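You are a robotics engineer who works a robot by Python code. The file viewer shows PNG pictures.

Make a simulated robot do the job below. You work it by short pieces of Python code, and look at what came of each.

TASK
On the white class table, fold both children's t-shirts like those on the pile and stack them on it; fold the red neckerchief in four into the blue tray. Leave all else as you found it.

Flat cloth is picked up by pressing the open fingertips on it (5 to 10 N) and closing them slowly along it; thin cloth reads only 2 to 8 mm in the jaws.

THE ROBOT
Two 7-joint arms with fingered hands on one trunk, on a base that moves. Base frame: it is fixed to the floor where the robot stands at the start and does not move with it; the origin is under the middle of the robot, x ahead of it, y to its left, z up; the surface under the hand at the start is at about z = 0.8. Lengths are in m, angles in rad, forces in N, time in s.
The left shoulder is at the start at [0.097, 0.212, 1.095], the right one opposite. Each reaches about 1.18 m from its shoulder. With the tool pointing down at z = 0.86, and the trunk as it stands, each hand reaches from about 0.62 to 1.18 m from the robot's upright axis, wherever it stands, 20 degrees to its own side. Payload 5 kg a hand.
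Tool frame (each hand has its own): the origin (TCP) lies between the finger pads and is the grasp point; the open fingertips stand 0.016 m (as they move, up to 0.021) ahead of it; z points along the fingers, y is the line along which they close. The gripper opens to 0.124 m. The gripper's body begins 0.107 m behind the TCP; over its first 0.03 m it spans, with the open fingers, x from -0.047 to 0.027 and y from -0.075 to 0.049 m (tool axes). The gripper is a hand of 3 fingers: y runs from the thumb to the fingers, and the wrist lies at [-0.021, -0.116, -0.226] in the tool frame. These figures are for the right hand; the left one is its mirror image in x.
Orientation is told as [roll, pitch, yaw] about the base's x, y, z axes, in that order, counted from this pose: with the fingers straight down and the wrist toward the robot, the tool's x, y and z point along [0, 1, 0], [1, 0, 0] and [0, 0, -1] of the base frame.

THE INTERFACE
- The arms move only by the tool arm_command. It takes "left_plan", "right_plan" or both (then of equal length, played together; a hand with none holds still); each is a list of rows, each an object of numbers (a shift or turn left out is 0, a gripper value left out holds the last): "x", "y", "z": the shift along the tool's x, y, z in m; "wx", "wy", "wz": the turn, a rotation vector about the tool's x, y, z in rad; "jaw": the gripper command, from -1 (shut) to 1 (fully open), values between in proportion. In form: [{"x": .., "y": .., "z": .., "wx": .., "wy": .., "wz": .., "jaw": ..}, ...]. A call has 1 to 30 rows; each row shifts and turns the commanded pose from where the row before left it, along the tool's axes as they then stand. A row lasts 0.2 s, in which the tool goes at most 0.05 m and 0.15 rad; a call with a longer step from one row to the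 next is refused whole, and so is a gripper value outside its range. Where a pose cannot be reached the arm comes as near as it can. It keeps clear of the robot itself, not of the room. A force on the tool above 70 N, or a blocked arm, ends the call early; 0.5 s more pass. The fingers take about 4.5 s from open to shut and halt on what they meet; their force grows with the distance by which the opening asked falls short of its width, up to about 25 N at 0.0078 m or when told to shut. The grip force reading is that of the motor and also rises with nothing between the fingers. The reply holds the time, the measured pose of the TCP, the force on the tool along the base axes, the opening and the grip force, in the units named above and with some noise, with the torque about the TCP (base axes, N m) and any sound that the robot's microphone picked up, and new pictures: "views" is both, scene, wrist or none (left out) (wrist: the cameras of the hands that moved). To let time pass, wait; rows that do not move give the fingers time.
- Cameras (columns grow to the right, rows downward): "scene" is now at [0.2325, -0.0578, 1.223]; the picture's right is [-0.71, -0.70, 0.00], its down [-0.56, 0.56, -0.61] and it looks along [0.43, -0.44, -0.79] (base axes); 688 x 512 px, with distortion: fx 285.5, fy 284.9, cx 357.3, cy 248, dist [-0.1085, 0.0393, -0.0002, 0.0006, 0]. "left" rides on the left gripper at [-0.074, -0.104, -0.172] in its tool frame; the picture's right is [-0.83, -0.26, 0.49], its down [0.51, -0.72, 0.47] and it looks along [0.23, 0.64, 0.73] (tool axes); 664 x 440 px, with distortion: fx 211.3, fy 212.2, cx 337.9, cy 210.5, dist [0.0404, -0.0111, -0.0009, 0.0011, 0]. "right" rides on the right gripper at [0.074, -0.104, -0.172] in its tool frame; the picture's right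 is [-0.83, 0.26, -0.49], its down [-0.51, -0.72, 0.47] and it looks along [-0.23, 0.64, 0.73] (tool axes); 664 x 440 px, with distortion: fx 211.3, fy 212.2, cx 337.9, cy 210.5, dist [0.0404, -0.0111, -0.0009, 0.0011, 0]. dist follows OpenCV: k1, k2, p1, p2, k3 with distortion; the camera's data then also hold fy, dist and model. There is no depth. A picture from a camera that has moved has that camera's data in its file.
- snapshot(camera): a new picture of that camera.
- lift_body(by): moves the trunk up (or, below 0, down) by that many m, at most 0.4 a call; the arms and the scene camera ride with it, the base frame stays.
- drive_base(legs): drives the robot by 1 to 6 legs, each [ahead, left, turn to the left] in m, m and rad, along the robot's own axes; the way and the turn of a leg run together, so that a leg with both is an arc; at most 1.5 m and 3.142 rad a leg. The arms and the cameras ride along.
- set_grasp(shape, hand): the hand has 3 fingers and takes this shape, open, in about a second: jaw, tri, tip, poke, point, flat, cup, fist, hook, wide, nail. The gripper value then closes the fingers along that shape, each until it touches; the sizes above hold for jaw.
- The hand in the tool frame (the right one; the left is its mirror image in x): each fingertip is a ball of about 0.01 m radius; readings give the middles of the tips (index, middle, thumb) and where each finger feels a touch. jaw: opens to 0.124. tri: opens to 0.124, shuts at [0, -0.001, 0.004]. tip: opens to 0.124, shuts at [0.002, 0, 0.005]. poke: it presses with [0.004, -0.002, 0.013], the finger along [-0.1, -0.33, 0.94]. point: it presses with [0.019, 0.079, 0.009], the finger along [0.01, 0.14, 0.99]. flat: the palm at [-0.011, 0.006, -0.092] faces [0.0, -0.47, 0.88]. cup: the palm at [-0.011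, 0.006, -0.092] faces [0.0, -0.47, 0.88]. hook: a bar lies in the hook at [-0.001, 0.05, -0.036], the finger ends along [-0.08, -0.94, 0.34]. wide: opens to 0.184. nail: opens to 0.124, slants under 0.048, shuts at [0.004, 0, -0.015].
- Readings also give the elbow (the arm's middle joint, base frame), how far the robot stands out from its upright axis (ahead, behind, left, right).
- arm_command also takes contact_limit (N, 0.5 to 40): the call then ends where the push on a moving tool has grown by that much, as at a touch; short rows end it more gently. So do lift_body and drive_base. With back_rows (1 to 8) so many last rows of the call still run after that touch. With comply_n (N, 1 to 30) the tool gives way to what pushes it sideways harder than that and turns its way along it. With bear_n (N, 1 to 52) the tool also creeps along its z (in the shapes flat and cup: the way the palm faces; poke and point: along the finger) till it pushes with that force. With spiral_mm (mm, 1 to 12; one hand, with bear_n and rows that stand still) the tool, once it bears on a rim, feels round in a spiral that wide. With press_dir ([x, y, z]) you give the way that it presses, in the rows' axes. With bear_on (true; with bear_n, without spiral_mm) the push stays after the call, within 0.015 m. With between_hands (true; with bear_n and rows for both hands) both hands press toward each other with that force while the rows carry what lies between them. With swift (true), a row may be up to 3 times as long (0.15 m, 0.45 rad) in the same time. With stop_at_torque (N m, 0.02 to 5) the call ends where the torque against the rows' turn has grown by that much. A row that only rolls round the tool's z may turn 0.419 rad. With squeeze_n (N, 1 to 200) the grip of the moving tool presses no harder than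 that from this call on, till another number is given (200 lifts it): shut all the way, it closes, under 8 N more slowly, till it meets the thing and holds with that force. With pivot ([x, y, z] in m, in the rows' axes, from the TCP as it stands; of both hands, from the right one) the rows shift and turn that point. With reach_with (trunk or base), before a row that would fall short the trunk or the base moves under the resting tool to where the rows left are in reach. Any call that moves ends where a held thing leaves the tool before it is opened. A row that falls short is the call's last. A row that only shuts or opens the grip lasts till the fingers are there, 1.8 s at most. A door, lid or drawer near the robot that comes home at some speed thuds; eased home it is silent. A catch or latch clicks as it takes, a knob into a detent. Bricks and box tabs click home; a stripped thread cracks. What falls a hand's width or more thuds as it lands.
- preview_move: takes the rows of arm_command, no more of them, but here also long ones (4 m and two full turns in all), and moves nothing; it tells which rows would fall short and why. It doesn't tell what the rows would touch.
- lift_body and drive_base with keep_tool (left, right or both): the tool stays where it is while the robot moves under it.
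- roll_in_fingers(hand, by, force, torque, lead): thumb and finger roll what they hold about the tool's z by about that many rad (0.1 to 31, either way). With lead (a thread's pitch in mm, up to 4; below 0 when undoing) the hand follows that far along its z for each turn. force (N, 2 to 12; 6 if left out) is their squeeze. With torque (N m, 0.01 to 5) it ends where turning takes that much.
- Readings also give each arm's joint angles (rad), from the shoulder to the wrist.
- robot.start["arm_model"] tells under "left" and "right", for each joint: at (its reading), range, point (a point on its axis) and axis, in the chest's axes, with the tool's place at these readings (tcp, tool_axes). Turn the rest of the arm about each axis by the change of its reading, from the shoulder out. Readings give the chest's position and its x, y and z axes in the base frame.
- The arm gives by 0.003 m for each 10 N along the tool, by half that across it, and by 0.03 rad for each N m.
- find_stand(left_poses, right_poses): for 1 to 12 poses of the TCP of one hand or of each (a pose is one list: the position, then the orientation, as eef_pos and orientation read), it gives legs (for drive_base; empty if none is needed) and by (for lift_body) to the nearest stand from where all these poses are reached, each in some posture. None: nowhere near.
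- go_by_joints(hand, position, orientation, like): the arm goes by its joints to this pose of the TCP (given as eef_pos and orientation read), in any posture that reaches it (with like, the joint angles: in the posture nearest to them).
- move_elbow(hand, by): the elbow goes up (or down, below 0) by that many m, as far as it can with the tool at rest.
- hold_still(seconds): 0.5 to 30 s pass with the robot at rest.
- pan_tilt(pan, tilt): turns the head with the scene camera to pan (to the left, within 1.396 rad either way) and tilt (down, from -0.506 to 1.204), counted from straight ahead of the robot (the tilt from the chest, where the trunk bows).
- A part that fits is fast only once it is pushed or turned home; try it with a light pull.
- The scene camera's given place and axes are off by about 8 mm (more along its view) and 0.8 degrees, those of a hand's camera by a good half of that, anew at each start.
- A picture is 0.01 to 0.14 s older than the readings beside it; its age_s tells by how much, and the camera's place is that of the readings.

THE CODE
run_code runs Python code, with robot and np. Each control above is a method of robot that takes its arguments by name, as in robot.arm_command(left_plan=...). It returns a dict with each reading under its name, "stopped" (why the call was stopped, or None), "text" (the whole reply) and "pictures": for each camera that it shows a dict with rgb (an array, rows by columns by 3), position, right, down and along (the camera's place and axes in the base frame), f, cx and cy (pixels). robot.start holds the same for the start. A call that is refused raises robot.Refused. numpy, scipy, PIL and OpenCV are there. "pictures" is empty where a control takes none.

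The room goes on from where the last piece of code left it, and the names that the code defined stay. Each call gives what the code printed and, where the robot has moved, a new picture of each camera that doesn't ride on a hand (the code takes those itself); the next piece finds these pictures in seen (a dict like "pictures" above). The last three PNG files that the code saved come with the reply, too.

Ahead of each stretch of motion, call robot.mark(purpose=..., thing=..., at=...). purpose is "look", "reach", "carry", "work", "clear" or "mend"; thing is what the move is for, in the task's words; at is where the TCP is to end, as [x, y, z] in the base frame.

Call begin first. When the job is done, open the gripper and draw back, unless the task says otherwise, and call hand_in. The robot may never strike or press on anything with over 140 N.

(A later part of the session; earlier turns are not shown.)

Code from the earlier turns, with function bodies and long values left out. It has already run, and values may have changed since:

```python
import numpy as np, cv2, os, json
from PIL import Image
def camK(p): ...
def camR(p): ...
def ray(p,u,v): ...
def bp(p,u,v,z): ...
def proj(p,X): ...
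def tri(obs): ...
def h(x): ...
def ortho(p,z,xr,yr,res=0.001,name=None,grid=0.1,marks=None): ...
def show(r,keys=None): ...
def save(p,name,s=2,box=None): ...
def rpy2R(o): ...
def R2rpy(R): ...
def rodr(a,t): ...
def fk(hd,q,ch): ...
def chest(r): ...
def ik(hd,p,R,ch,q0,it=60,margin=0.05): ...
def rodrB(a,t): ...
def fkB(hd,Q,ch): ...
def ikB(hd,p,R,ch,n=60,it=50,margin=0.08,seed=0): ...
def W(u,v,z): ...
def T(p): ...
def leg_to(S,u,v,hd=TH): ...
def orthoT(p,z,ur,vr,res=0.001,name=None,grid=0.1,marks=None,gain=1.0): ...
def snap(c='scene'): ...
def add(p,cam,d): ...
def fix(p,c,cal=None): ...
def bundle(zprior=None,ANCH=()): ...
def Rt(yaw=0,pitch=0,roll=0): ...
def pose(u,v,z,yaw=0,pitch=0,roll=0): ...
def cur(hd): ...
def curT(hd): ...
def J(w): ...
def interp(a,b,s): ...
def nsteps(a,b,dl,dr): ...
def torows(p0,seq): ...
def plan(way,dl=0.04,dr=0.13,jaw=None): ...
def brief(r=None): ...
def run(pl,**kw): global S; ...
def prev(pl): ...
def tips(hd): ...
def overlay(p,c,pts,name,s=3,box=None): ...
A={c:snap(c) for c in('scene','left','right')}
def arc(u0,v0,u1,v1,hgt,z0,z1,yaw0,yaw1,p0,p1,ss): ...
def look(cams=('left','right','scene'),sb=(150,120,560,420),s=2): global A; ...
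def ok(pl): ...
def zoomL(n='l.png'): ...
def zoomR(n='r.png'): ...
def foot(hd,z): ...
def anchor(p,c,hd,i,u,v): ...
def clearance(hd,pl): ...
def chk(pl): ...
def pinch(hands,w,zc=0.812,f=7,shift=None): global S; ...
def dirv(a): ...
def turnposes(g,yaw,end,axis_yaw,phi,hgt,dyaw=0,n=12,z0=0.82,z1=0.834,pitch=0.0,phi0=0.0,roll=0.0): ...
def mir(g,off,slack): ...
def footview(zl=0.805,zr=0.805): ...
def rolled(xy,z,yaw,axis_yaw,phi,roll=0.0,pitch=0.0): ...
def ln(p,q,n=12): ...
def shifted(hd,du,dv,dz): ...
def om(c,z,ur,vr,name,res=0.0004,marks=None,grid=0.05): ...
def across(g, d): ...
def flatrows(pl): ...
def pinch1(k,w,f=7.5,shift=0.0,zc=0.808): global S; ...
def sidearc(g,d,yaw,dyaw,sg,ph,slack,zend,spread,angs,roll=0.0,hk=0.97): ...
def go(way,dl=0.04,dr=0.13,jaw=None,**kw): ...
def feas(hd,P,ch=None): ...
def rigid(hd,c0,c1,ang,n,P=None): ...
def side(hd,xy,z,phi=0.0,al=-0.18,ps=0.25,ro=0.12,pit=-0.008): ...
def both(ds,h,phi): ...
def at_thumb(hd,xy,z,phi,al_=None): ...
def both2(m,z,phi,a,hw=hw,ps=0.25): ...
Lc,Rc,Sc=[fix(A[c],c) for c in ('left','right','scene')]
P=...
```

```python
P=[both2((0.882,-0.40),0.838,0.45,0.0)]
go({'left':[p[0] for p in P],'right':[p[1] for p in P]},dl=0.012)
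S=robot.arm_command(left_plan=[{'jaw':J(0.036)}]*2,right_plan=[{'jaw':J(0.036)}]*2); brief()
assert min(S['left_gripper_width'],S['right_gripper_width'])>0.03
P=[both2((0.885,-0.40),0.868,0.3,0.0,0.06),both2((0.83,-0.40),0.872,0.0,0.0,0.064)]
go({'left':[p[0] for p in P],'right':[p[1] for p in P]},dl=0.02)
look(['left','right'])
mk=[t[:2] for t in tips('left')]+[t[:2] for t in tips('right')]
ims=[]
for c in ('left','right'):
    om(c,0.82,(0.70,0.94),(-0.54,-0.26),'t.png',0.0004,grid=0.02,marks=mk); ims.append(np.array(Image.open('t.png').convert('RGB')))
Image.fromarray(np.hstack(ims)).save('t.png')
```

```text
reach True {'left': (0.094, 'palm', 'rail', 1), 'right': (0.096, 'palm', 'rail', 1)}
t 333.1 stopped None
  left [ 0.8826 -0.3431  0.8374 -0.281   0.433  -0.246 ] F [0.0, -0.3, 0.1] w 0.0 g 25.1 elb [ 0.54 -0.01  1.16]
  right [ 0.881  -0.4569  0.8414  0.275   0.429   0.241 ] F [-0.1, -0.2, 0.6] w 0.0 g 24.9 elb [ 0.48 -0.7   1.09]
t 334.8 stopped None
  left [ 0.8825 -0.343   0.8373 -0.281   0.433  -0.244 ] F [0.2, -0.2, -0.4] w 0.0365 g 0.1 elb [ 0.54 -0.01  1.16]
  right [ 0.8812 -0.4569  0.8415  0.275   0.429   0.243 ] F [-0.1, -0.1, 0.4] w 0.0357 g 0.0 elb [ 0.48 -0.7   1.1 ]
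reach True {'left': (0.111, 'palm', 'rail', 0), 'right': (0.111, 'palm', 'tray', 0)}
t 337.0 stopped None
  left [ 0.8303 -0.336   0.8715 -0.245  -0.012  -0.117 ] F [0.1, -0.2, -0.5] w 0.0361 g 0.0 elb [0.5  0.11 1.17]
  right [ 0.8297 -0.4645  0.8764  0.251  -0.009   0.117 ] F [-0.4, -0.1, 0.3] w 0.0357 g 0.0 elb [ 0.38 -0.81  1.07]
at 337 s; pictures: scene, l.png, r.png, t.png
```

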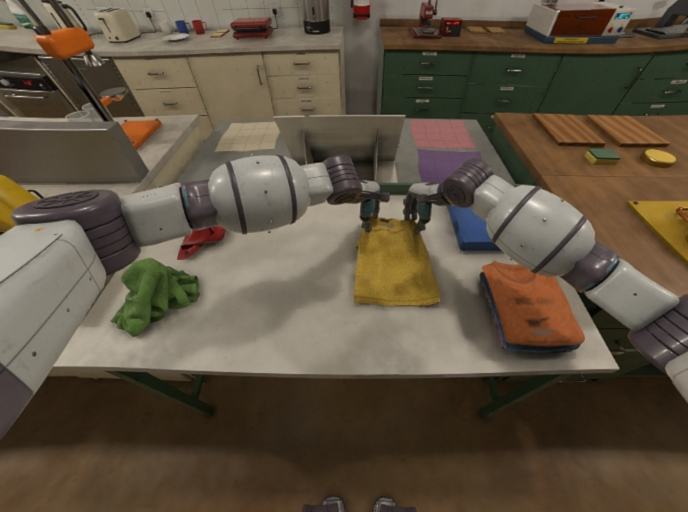

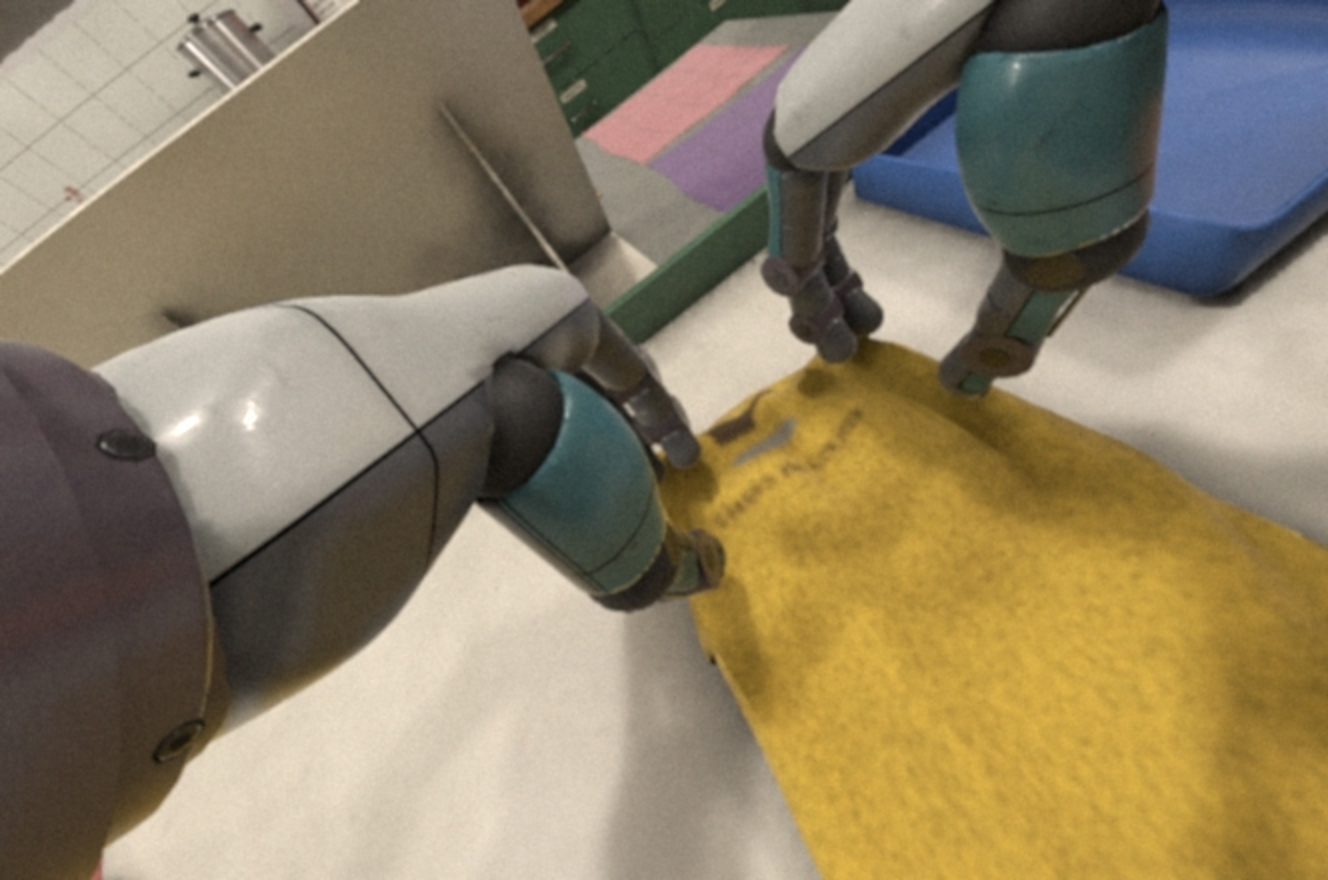

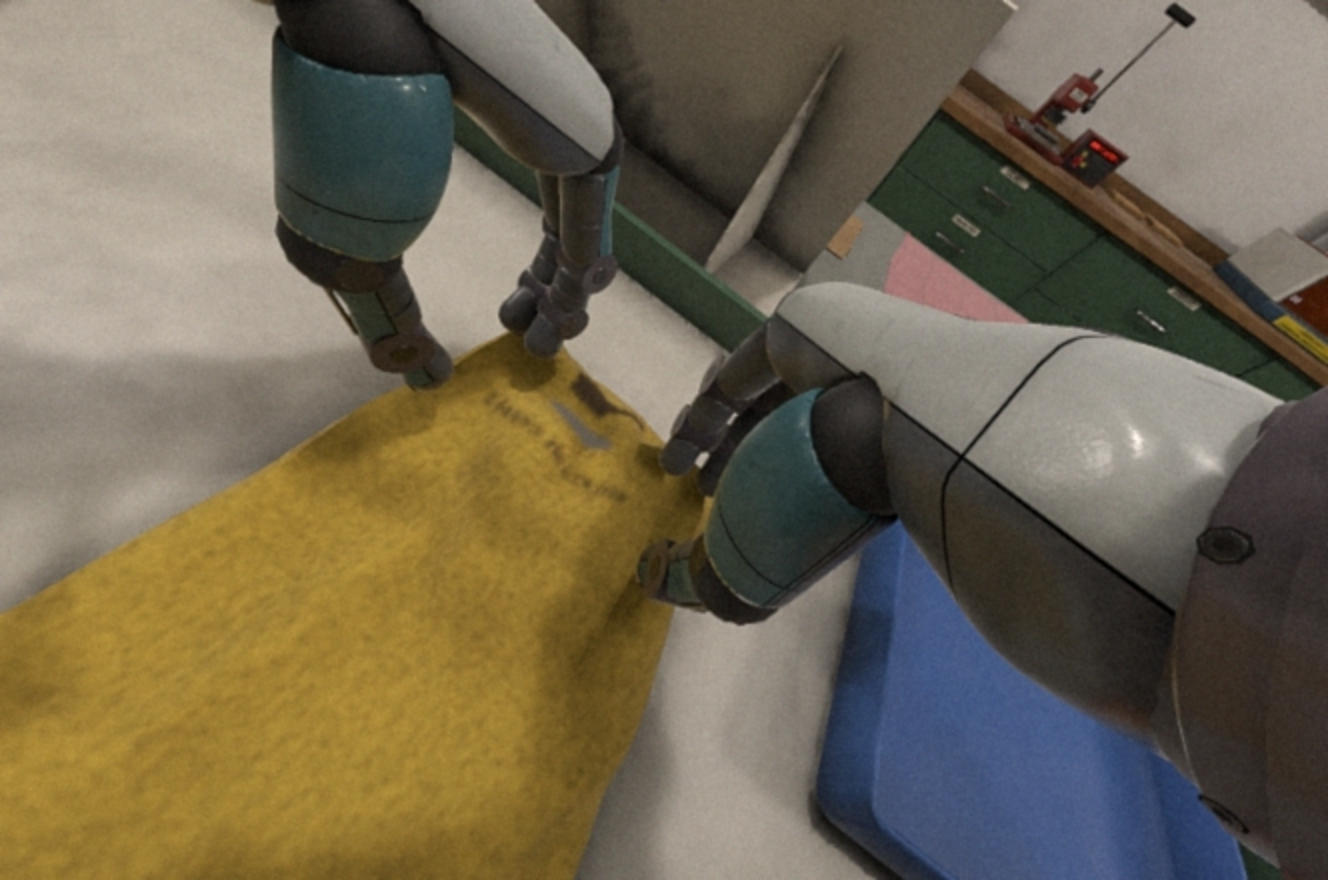

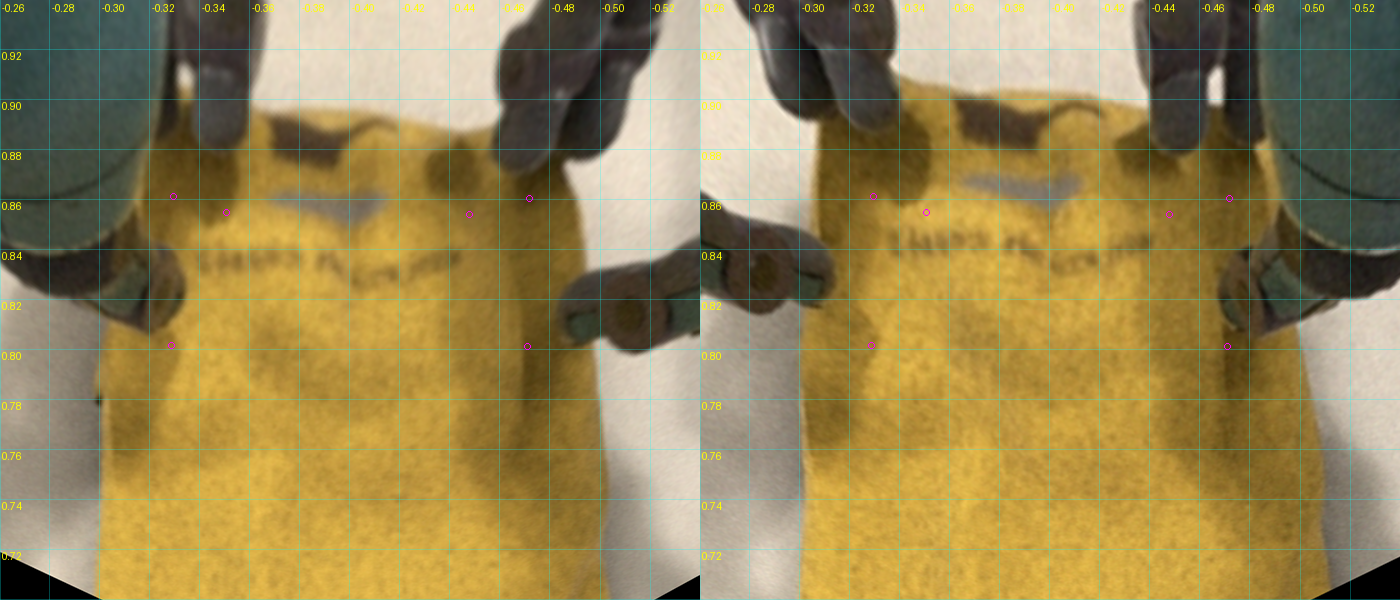

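```python
print(curT('left'),curT('right'))
robot.mark(purpose='mend',thing='yellow t-shirt',at=[float(x) for x in W(0.829,-0.332,0.825)])
P=both2((0.829,-0.40),0.842,0.0,0.0,0.068)
go({'left':[P[0]],'right':[P[1]]},dl=0.012)
pinch(['left','right'],0.036,zc=0.812,f=7)
robot.mark(purpose='carry',thing='yellow t-shirt',at=[float(x) for x in W(0.48,-0.665,0.89)])
gl2=curT('left')[:2]; gr2=curT('right')[:2]; m0=(gl2+gr2)/2; hw=np.linalg.norm(gl2-gr2)/2; print(m0,hw)
P=[both2(m0+[-0.01,0],0.93,0,0.0,hw)]
go({'left':[p[0] for p in P],'right':[p[1] for p in P]},dl=0.018)
look(['left','right','scene'])
```

```text
[ 0.83029227 -0.33597566  0.8715     -0.245      -0.012      -0.117     ] [ 0.82968676 -0.46447155  0.8764      0.251      -0.009       0.117     ]
reach True {'left': (0.119, 'palm', 'table', 2), 'right': (0.099, 'palm', 'tray', 2)}
t 338.7 stopped None
  left [ 0.8279 -0.332   0.8432 -0.253  -0.014  -0.124 ] F [0.6, -0.4, 0.0] w 0.0361 g 0.1 elb [0.49 0.11 1.15]
  right [ 0.8294 -0.468   0.8438  0.251  -0.009   0.117 ] F [-0.2, 0.0, 0.5] w 0.0357 g 0.1 elb [ 0.37 -0.81  1.06]
t 340.4 stopped stopped in row 5 (right hand): the force on the tool changed by as much as was asked; the commanded pose now lies on the row's line, as far along as the tool got
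  left [ 0.8278 -0.3319  0.8309 -0.253  -0.014  -0.124 ] F [0.6, -0.6, 0.7] w 0.0369 g 0.1 elb [0.49 0.11 1.15]
  right [ 0.8297 -0.4684  0.8322  0.251  -0.011   0.117 ] F [-0.2, 0.3, 2.9] w 0.0338 g 0.0 elb [ 0.37 -0.81  1.05]
t 345.3 stopped None
  left [ 0.827  -0.3346  0.8212 -0.255  -0.017  -0.128 ] F [-1.0, -1.4, 7.1] w 0.0 g 24.9 elb [0.49 0.1  1.14]
  right [ 0.8289 -0.4674  0.8291  0.249  -0.009   0.125 ] F [1.1, -0.4, 7.0] w 0.0011 g 25.6 elb [ 0.37 -0.81  1.05]
[ 0.82797195 -0.40098152] 0.06637864867560953
reach True {'left': (0.113, 'palm', 'table', 0), 'right': (0.098, 'palm', 'tray', 0)}
t 347.5 stopped None
  left [ 0.8194 -0.3345  0.925  -0.244   0.002  -0.115 ] F [0.1, -0.1, -0.4] w 0.0 g 25.5 elb [0.5  0.12 1.19]
  right [ 0.8184 -0.4665  0.9292  0.25   -0.005   0.119 ] F [0.0, 0.3, -0.1] w 0.0011 g 24.6 elb [ 0.38 -0.82  1.08]
at 348 s; pictures: scene, l.png, r.png, a.png
```

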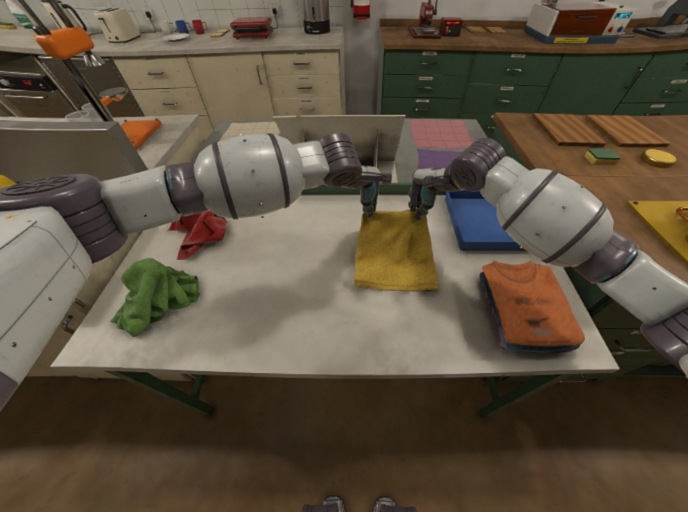

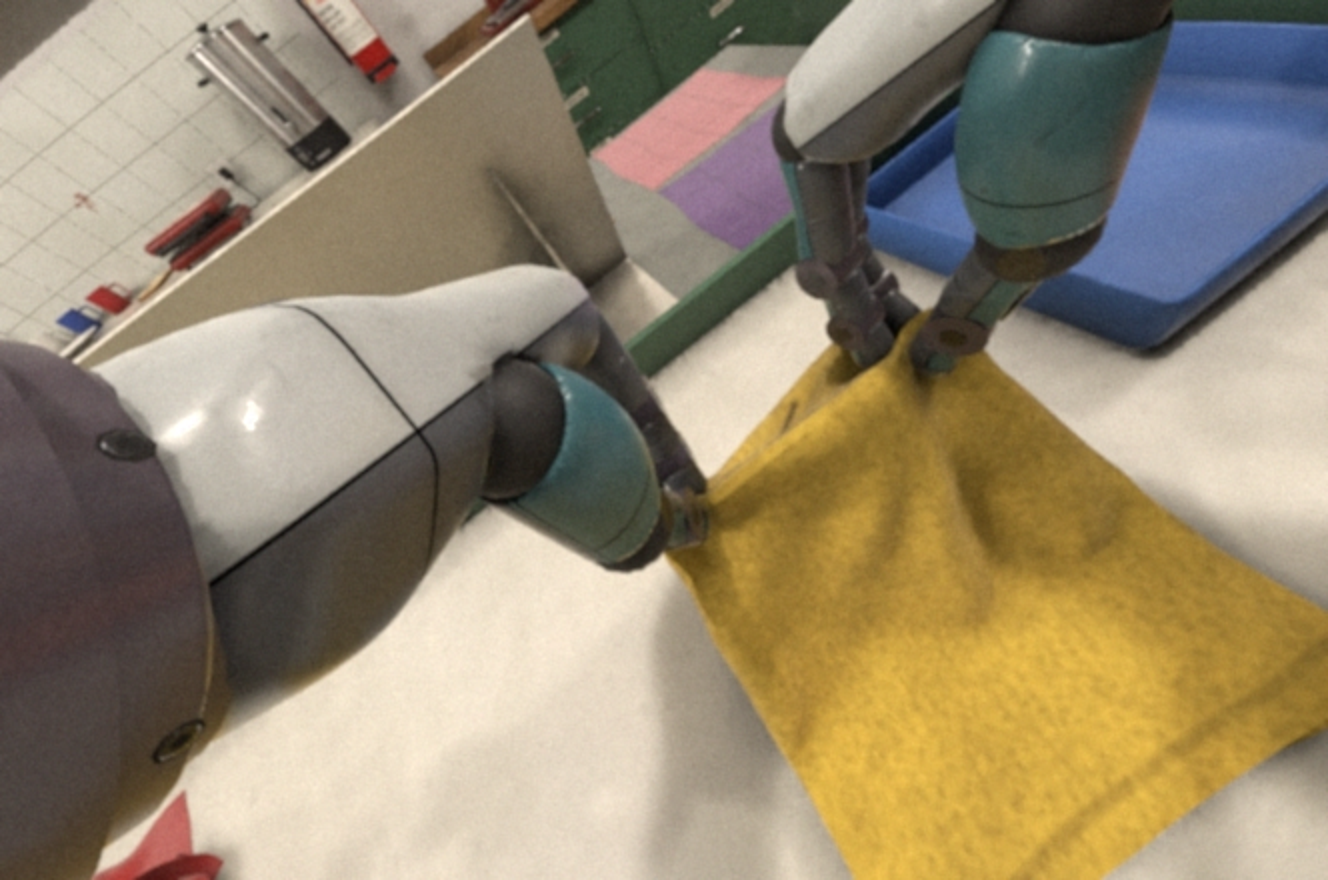

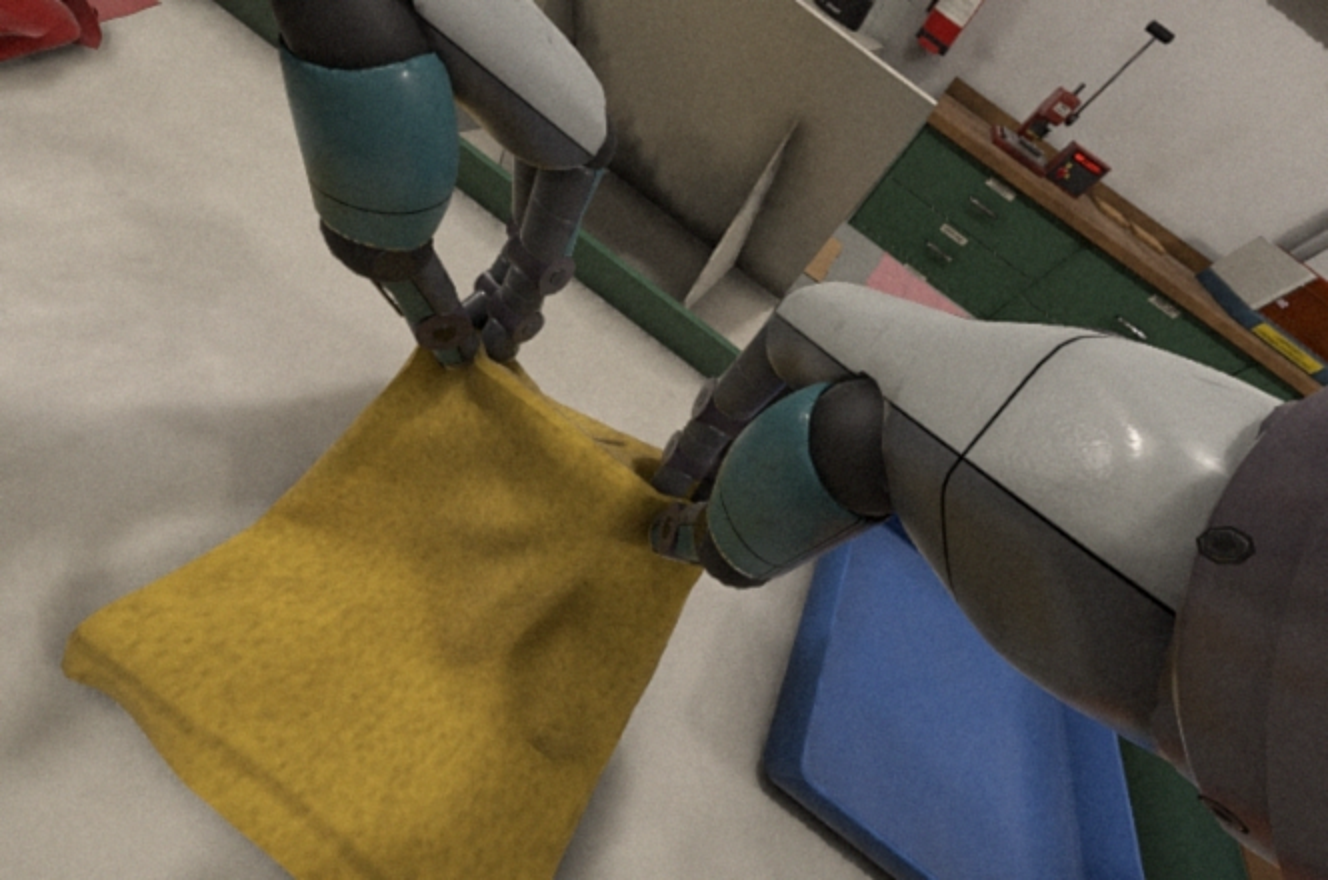

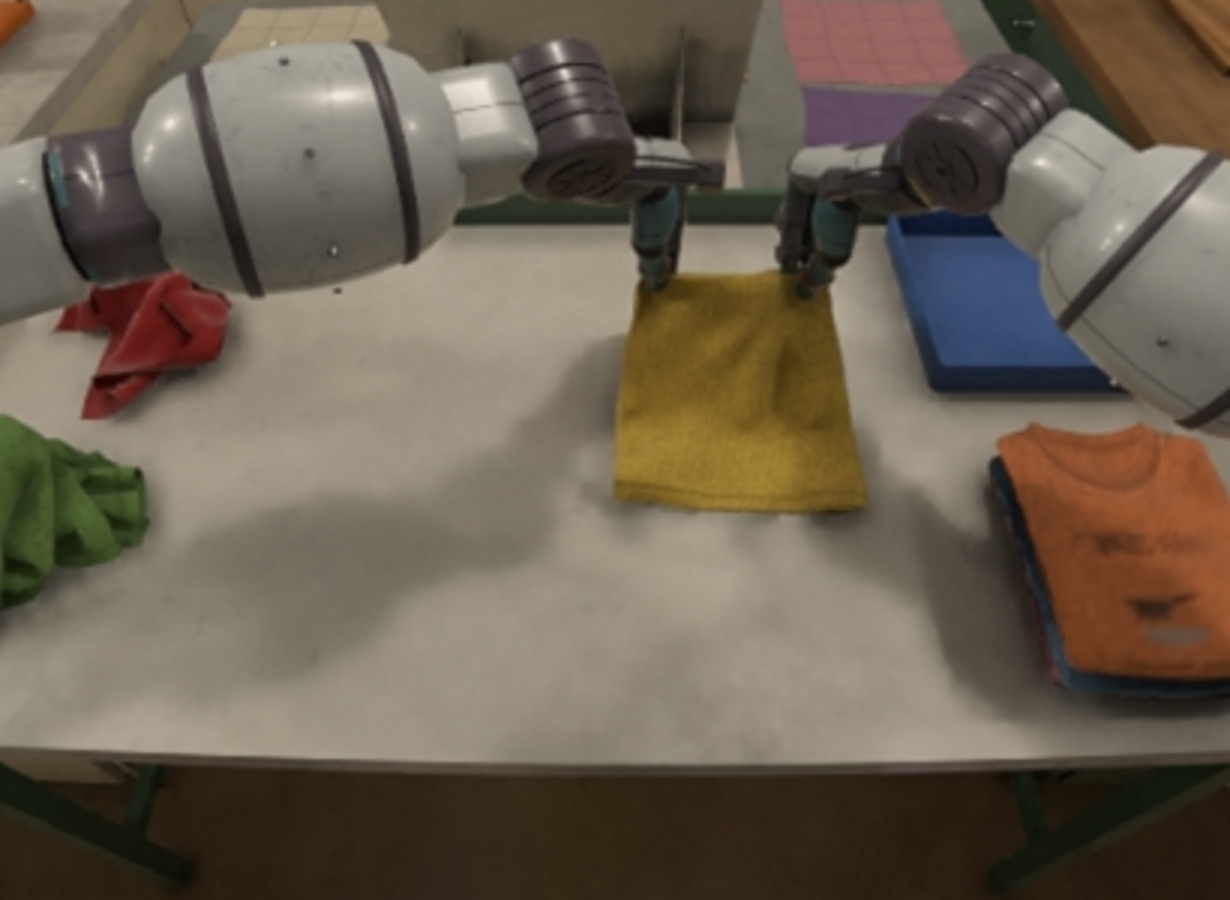

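```python
P=[both2((0.79,-0.40),1.06,0,0.0,hw),both2((0.75,-0.44),1.15,-0.05,0.0,hw),both2((0.71,-0.56),1.165,-0.1,0.0,hw),both2((0.69,-0.68),1.165,-0.1,0.0,hw),both2((0.685,-0.728),1.165,-0.1,0.0,hw)]
go({'left':[p[0] for p in P],'right':[p[1] for p in P]},dl=[0.025,0.028,0.03,0.028,0.016])
look([])
save(A['left'],'l.png',3,(280,150,600,440)); save(A['right'],'r.png',3,(60,150,400,440)); save(A['scene'],'a.png',3,(380,100,688,400))
```

```text
reach True {'left': (0.225, 'palm', 'table', 0), 'right': (0.148, 'elbow', 'bench', 0)}
t 353.0 stopped None
  left [ 0.683  -0.6604  1.1643 -0.253  -0.105  -0.096 ] F [0.0, -0.5, -0.5] w 0.0 g 24.8 elb [ 0.57 -0.14  1.32]
  right [ 0.6855 -0.7942  1.1684  0.253  -0.106   0.094 ] F [0.0, 0.2, 0.2] w 0.0011 g 24.9 elb [ 0.14 -1.    1.31]
at 354 s; pictures: scene, l.png, r.png, a.png
```

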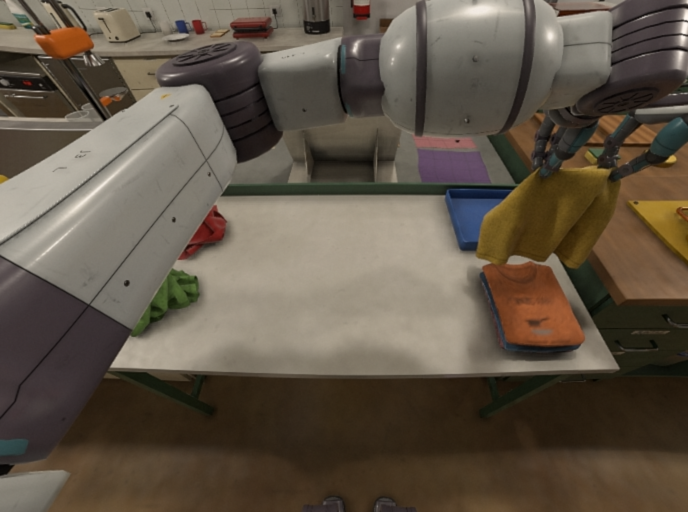

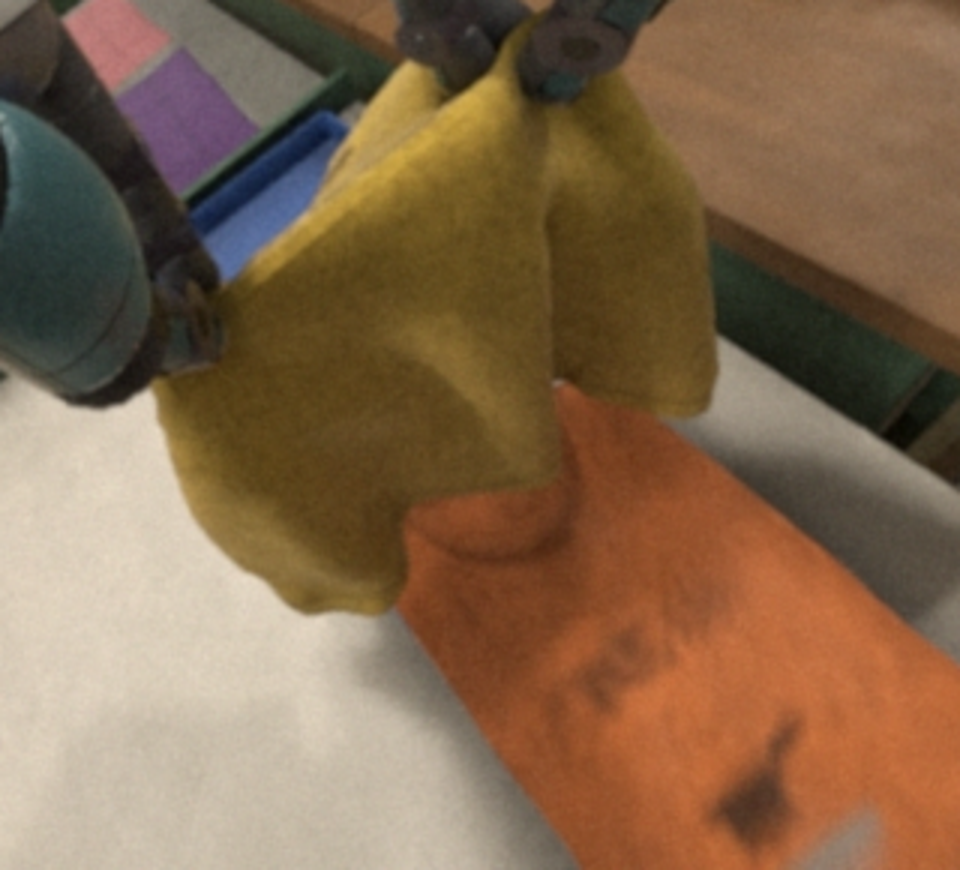

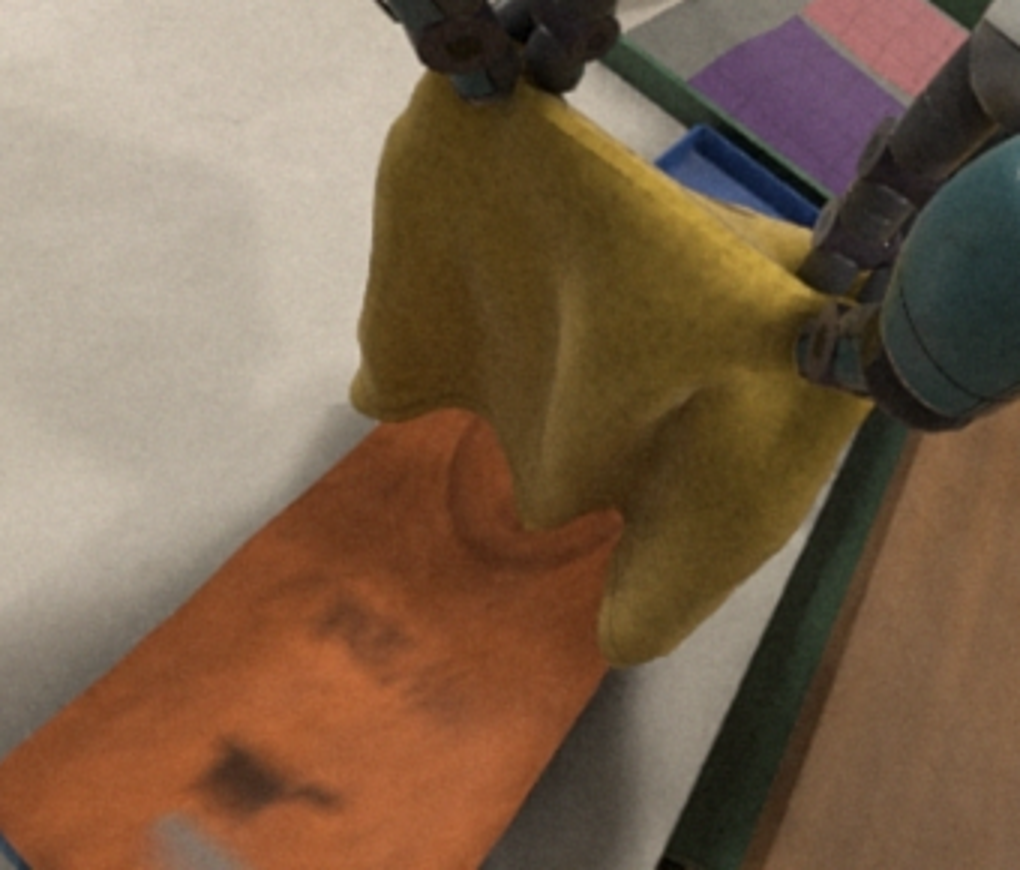

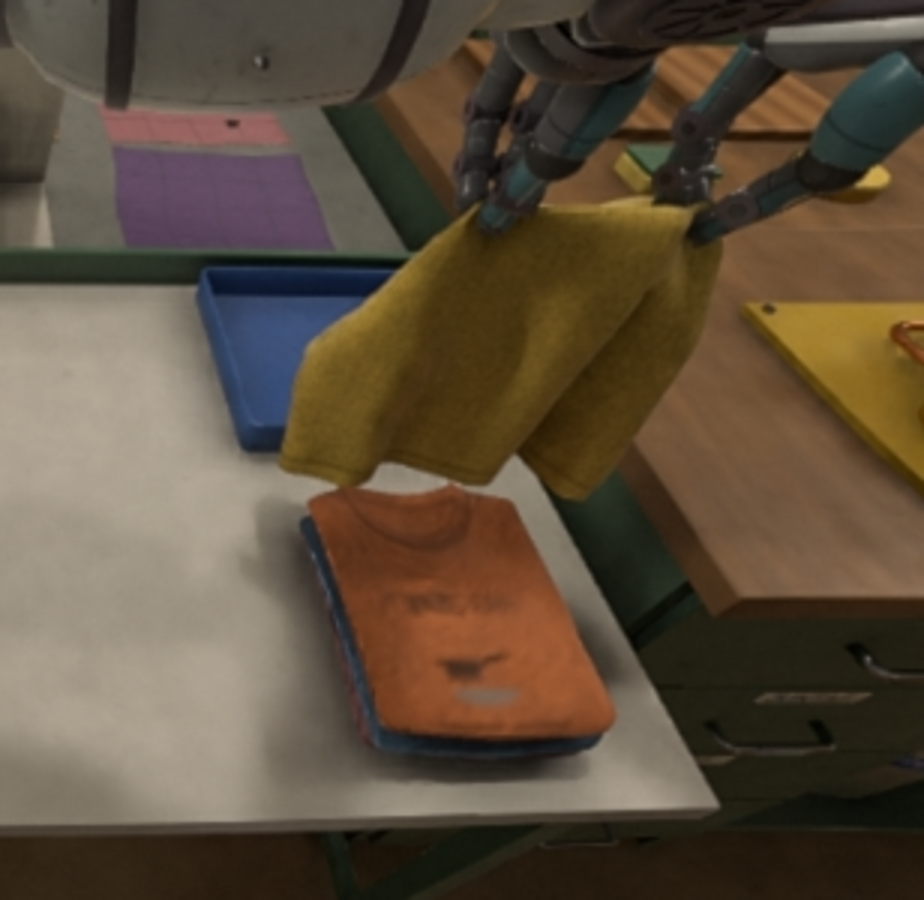

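```python
robot.mark(purpose='mend',thing='yellow t-shirt',at=[float(x) for x in W(0.62,-0.27,0.84)])
P=[both2((0.76,-0.56),1.165,-0.1,0.0,hw),both2((0.87,-0.38),1.13,-0.15,0.0,hw),both2((0.885,-0.335),1.075,-0.2,0.0,hw),both2((0.84,-0.33),1.03,-0.25,0.0,hw),both2((0.76,-0.33),0.97,-0.3,0.0,hw),both2((0.68,-0.33),0.90,-0.35,0.0,hw),both2((0.63,-0.33),0.845,-0.35,0.0,hw)]
go({'left':[p[0] for p in P],'right':[p[1] for p in P]},dl=[0.035,0.035,0.022,0.025,0.03,0.03,0.022])
look(['left','right','scene'])
```

```text
reach True {'left': (0.108, 'palm', 'table', 31), 'right': (0.084, 'fore', 'pile', 31)}
t 361.5 stopped None
  left [ 0.632  -0.2648  0.8462 -0.264  -0.349  -0.03  ] F [0.4, -0.3, -0.3] w 0.0 g 24.9 elb [0.36 0.23 1.1 ]
  right [ 0.6288 -0.3962  0.8485  0.263  -0.348   0.028 ] F [0.9, -0.3, 0.8] w 0.0011 g 25.1 elb [ 0.23 -0.85  1.  ]
at 362 s; pictures: scene, l.png, r.png, a.png
```

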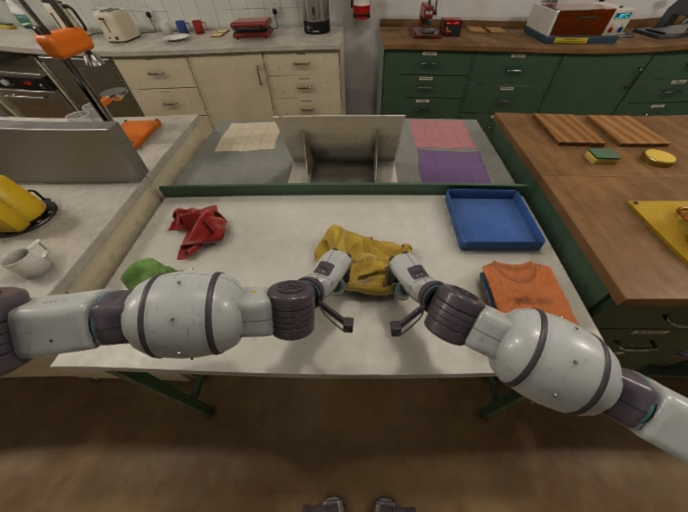

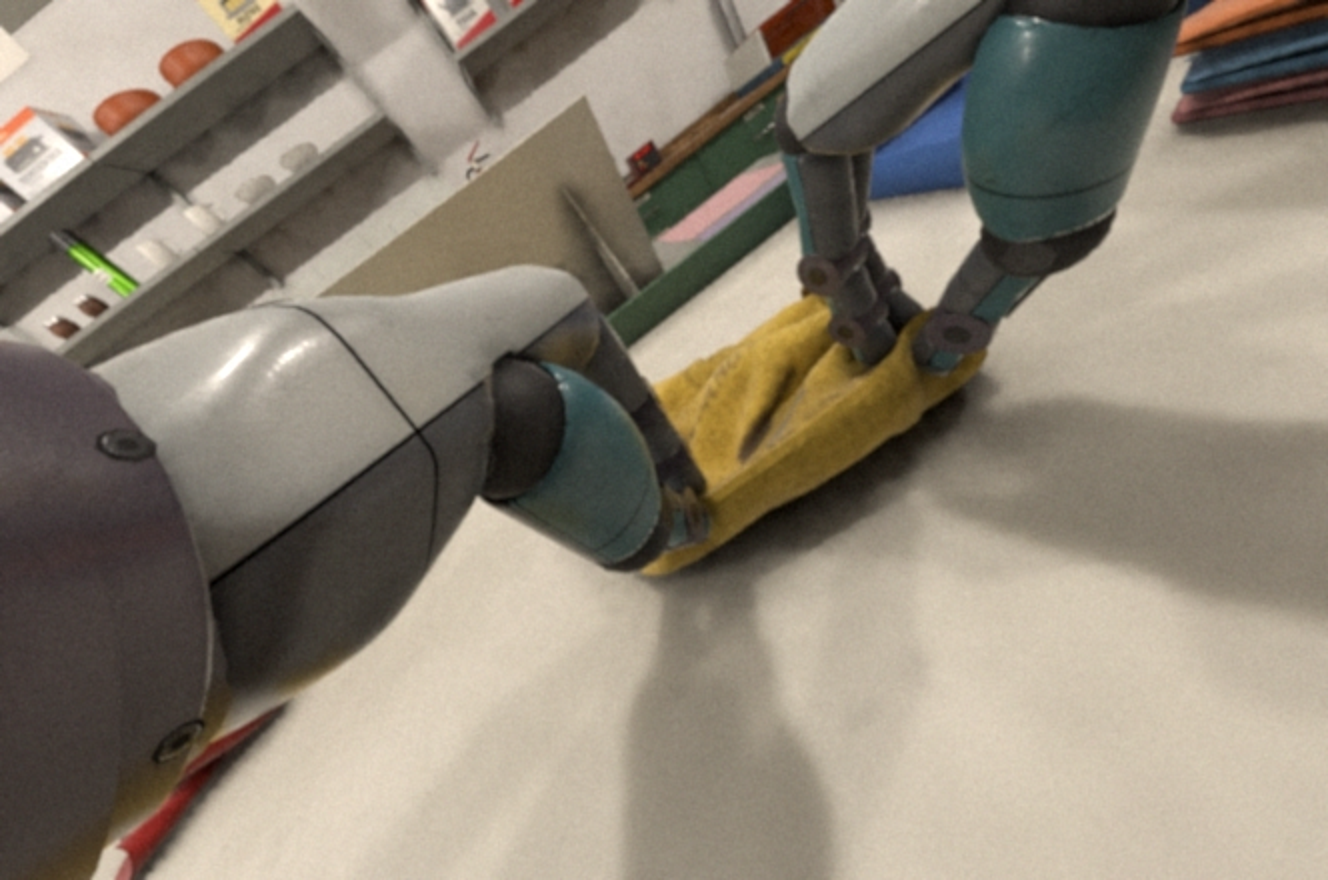

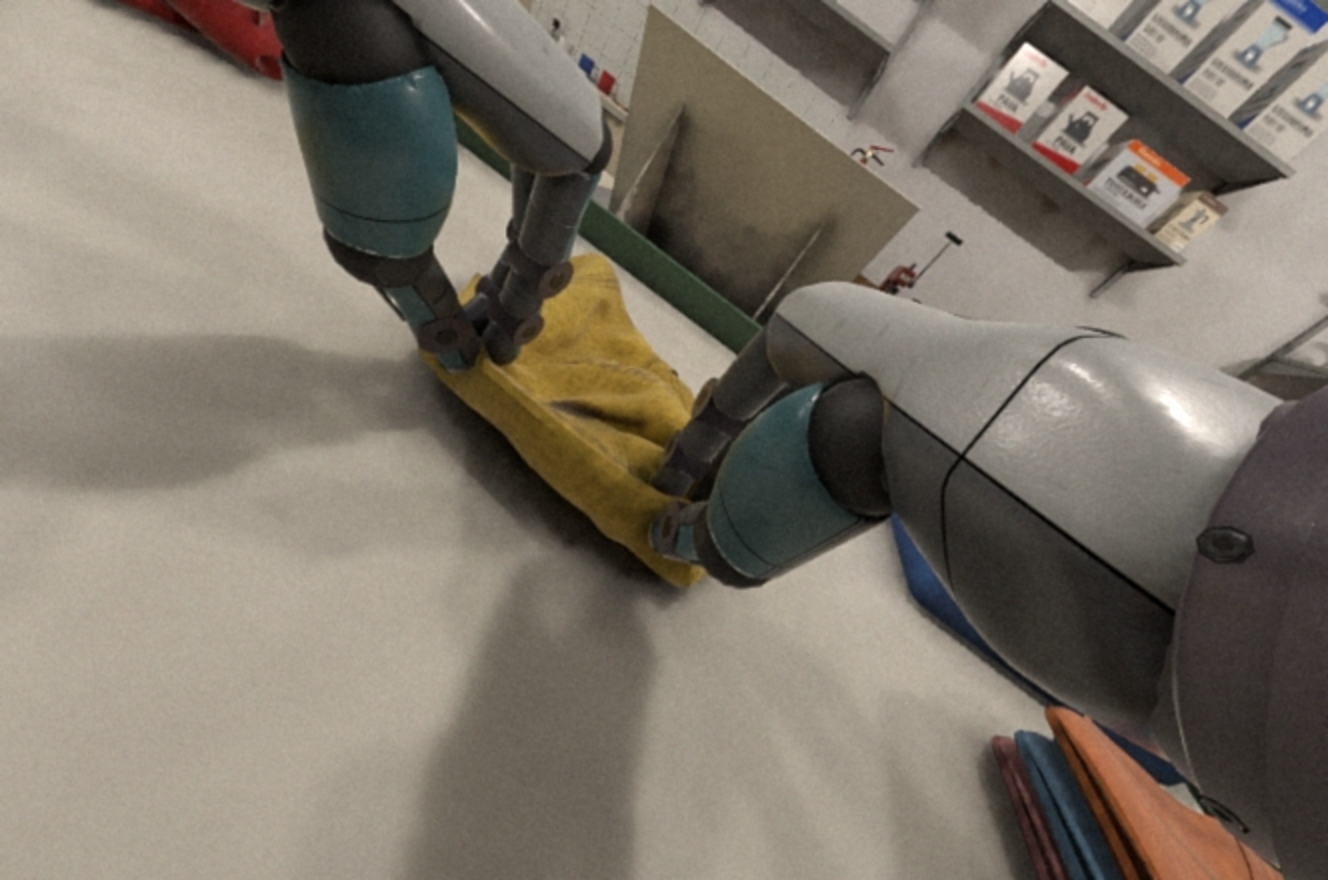

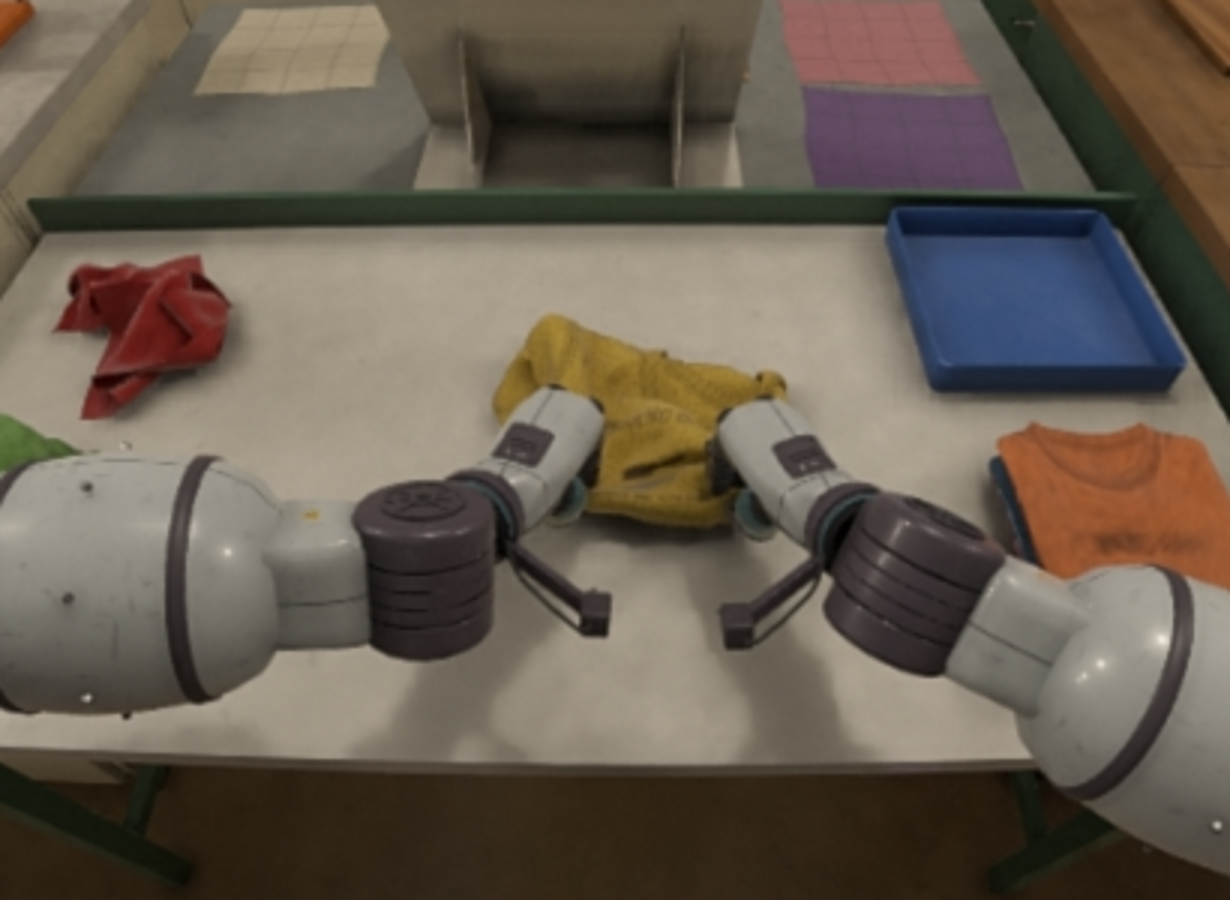

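```python
S=robot.arm_command(left_plan=[{'jaw':J(0.04)}]*2,right_plan=[{'jaw':J(0.04)}]*2); brief()
assert min(S['left_gripper_width'],S['right_gripper_width'])>0.03
go({'left':[shifted('left',-0.005,0.003,0.04),pose(0.70,-0.16,0.95,-0.7,0.2,0)],'right':[shifted('right',-0.005,-0.003,0.04),pose(0.70,-0.52,0.95,0.7,0.2,0)]},dl=[0.02,0.035])
look(['left','right'])
save(A['scene'],'a.png',7,(285,205,445,320))
```

```text
t 363.5 stopped None
  left [ 0.6319 -0.2644  0.8458 -0.265  -0.349  -0.03  ] F [0.4, -0.3, -0.2] w 0.0399 g 0.0 elb [0.36 0.23 1.1 ]
  right [ 0.6292 -0.3965  0.8481  0.263  -0.346   0.028 ] F [0.3, 0.1, 0.3] w 0.0407 g 0.1 elb [ 0.23 -0.85  1.  ]
reach True {'left': (0.122, 'palm', 'table', 0), 'right': (0.093, 'fore', 'pile', 0)}
t 366.1 stopped None
  left [ 0.7002 -0.1606  0.95   -0.706   0.201   0.002 ] F [0.5, -0.3, -0.5] w 0.0399 g 0.1 elb [0.41 0.26 1.28]
  right [ 0.7001 -0.5201  0.9506  0.703   0.199   0.006 ] F [0.4, 0.3, 0.0] w 0.0403 g 0.0 elb [ 0.35 -0.89  1.15]
at 366 s; pictures: scene, l.png, r.png, a.png
```

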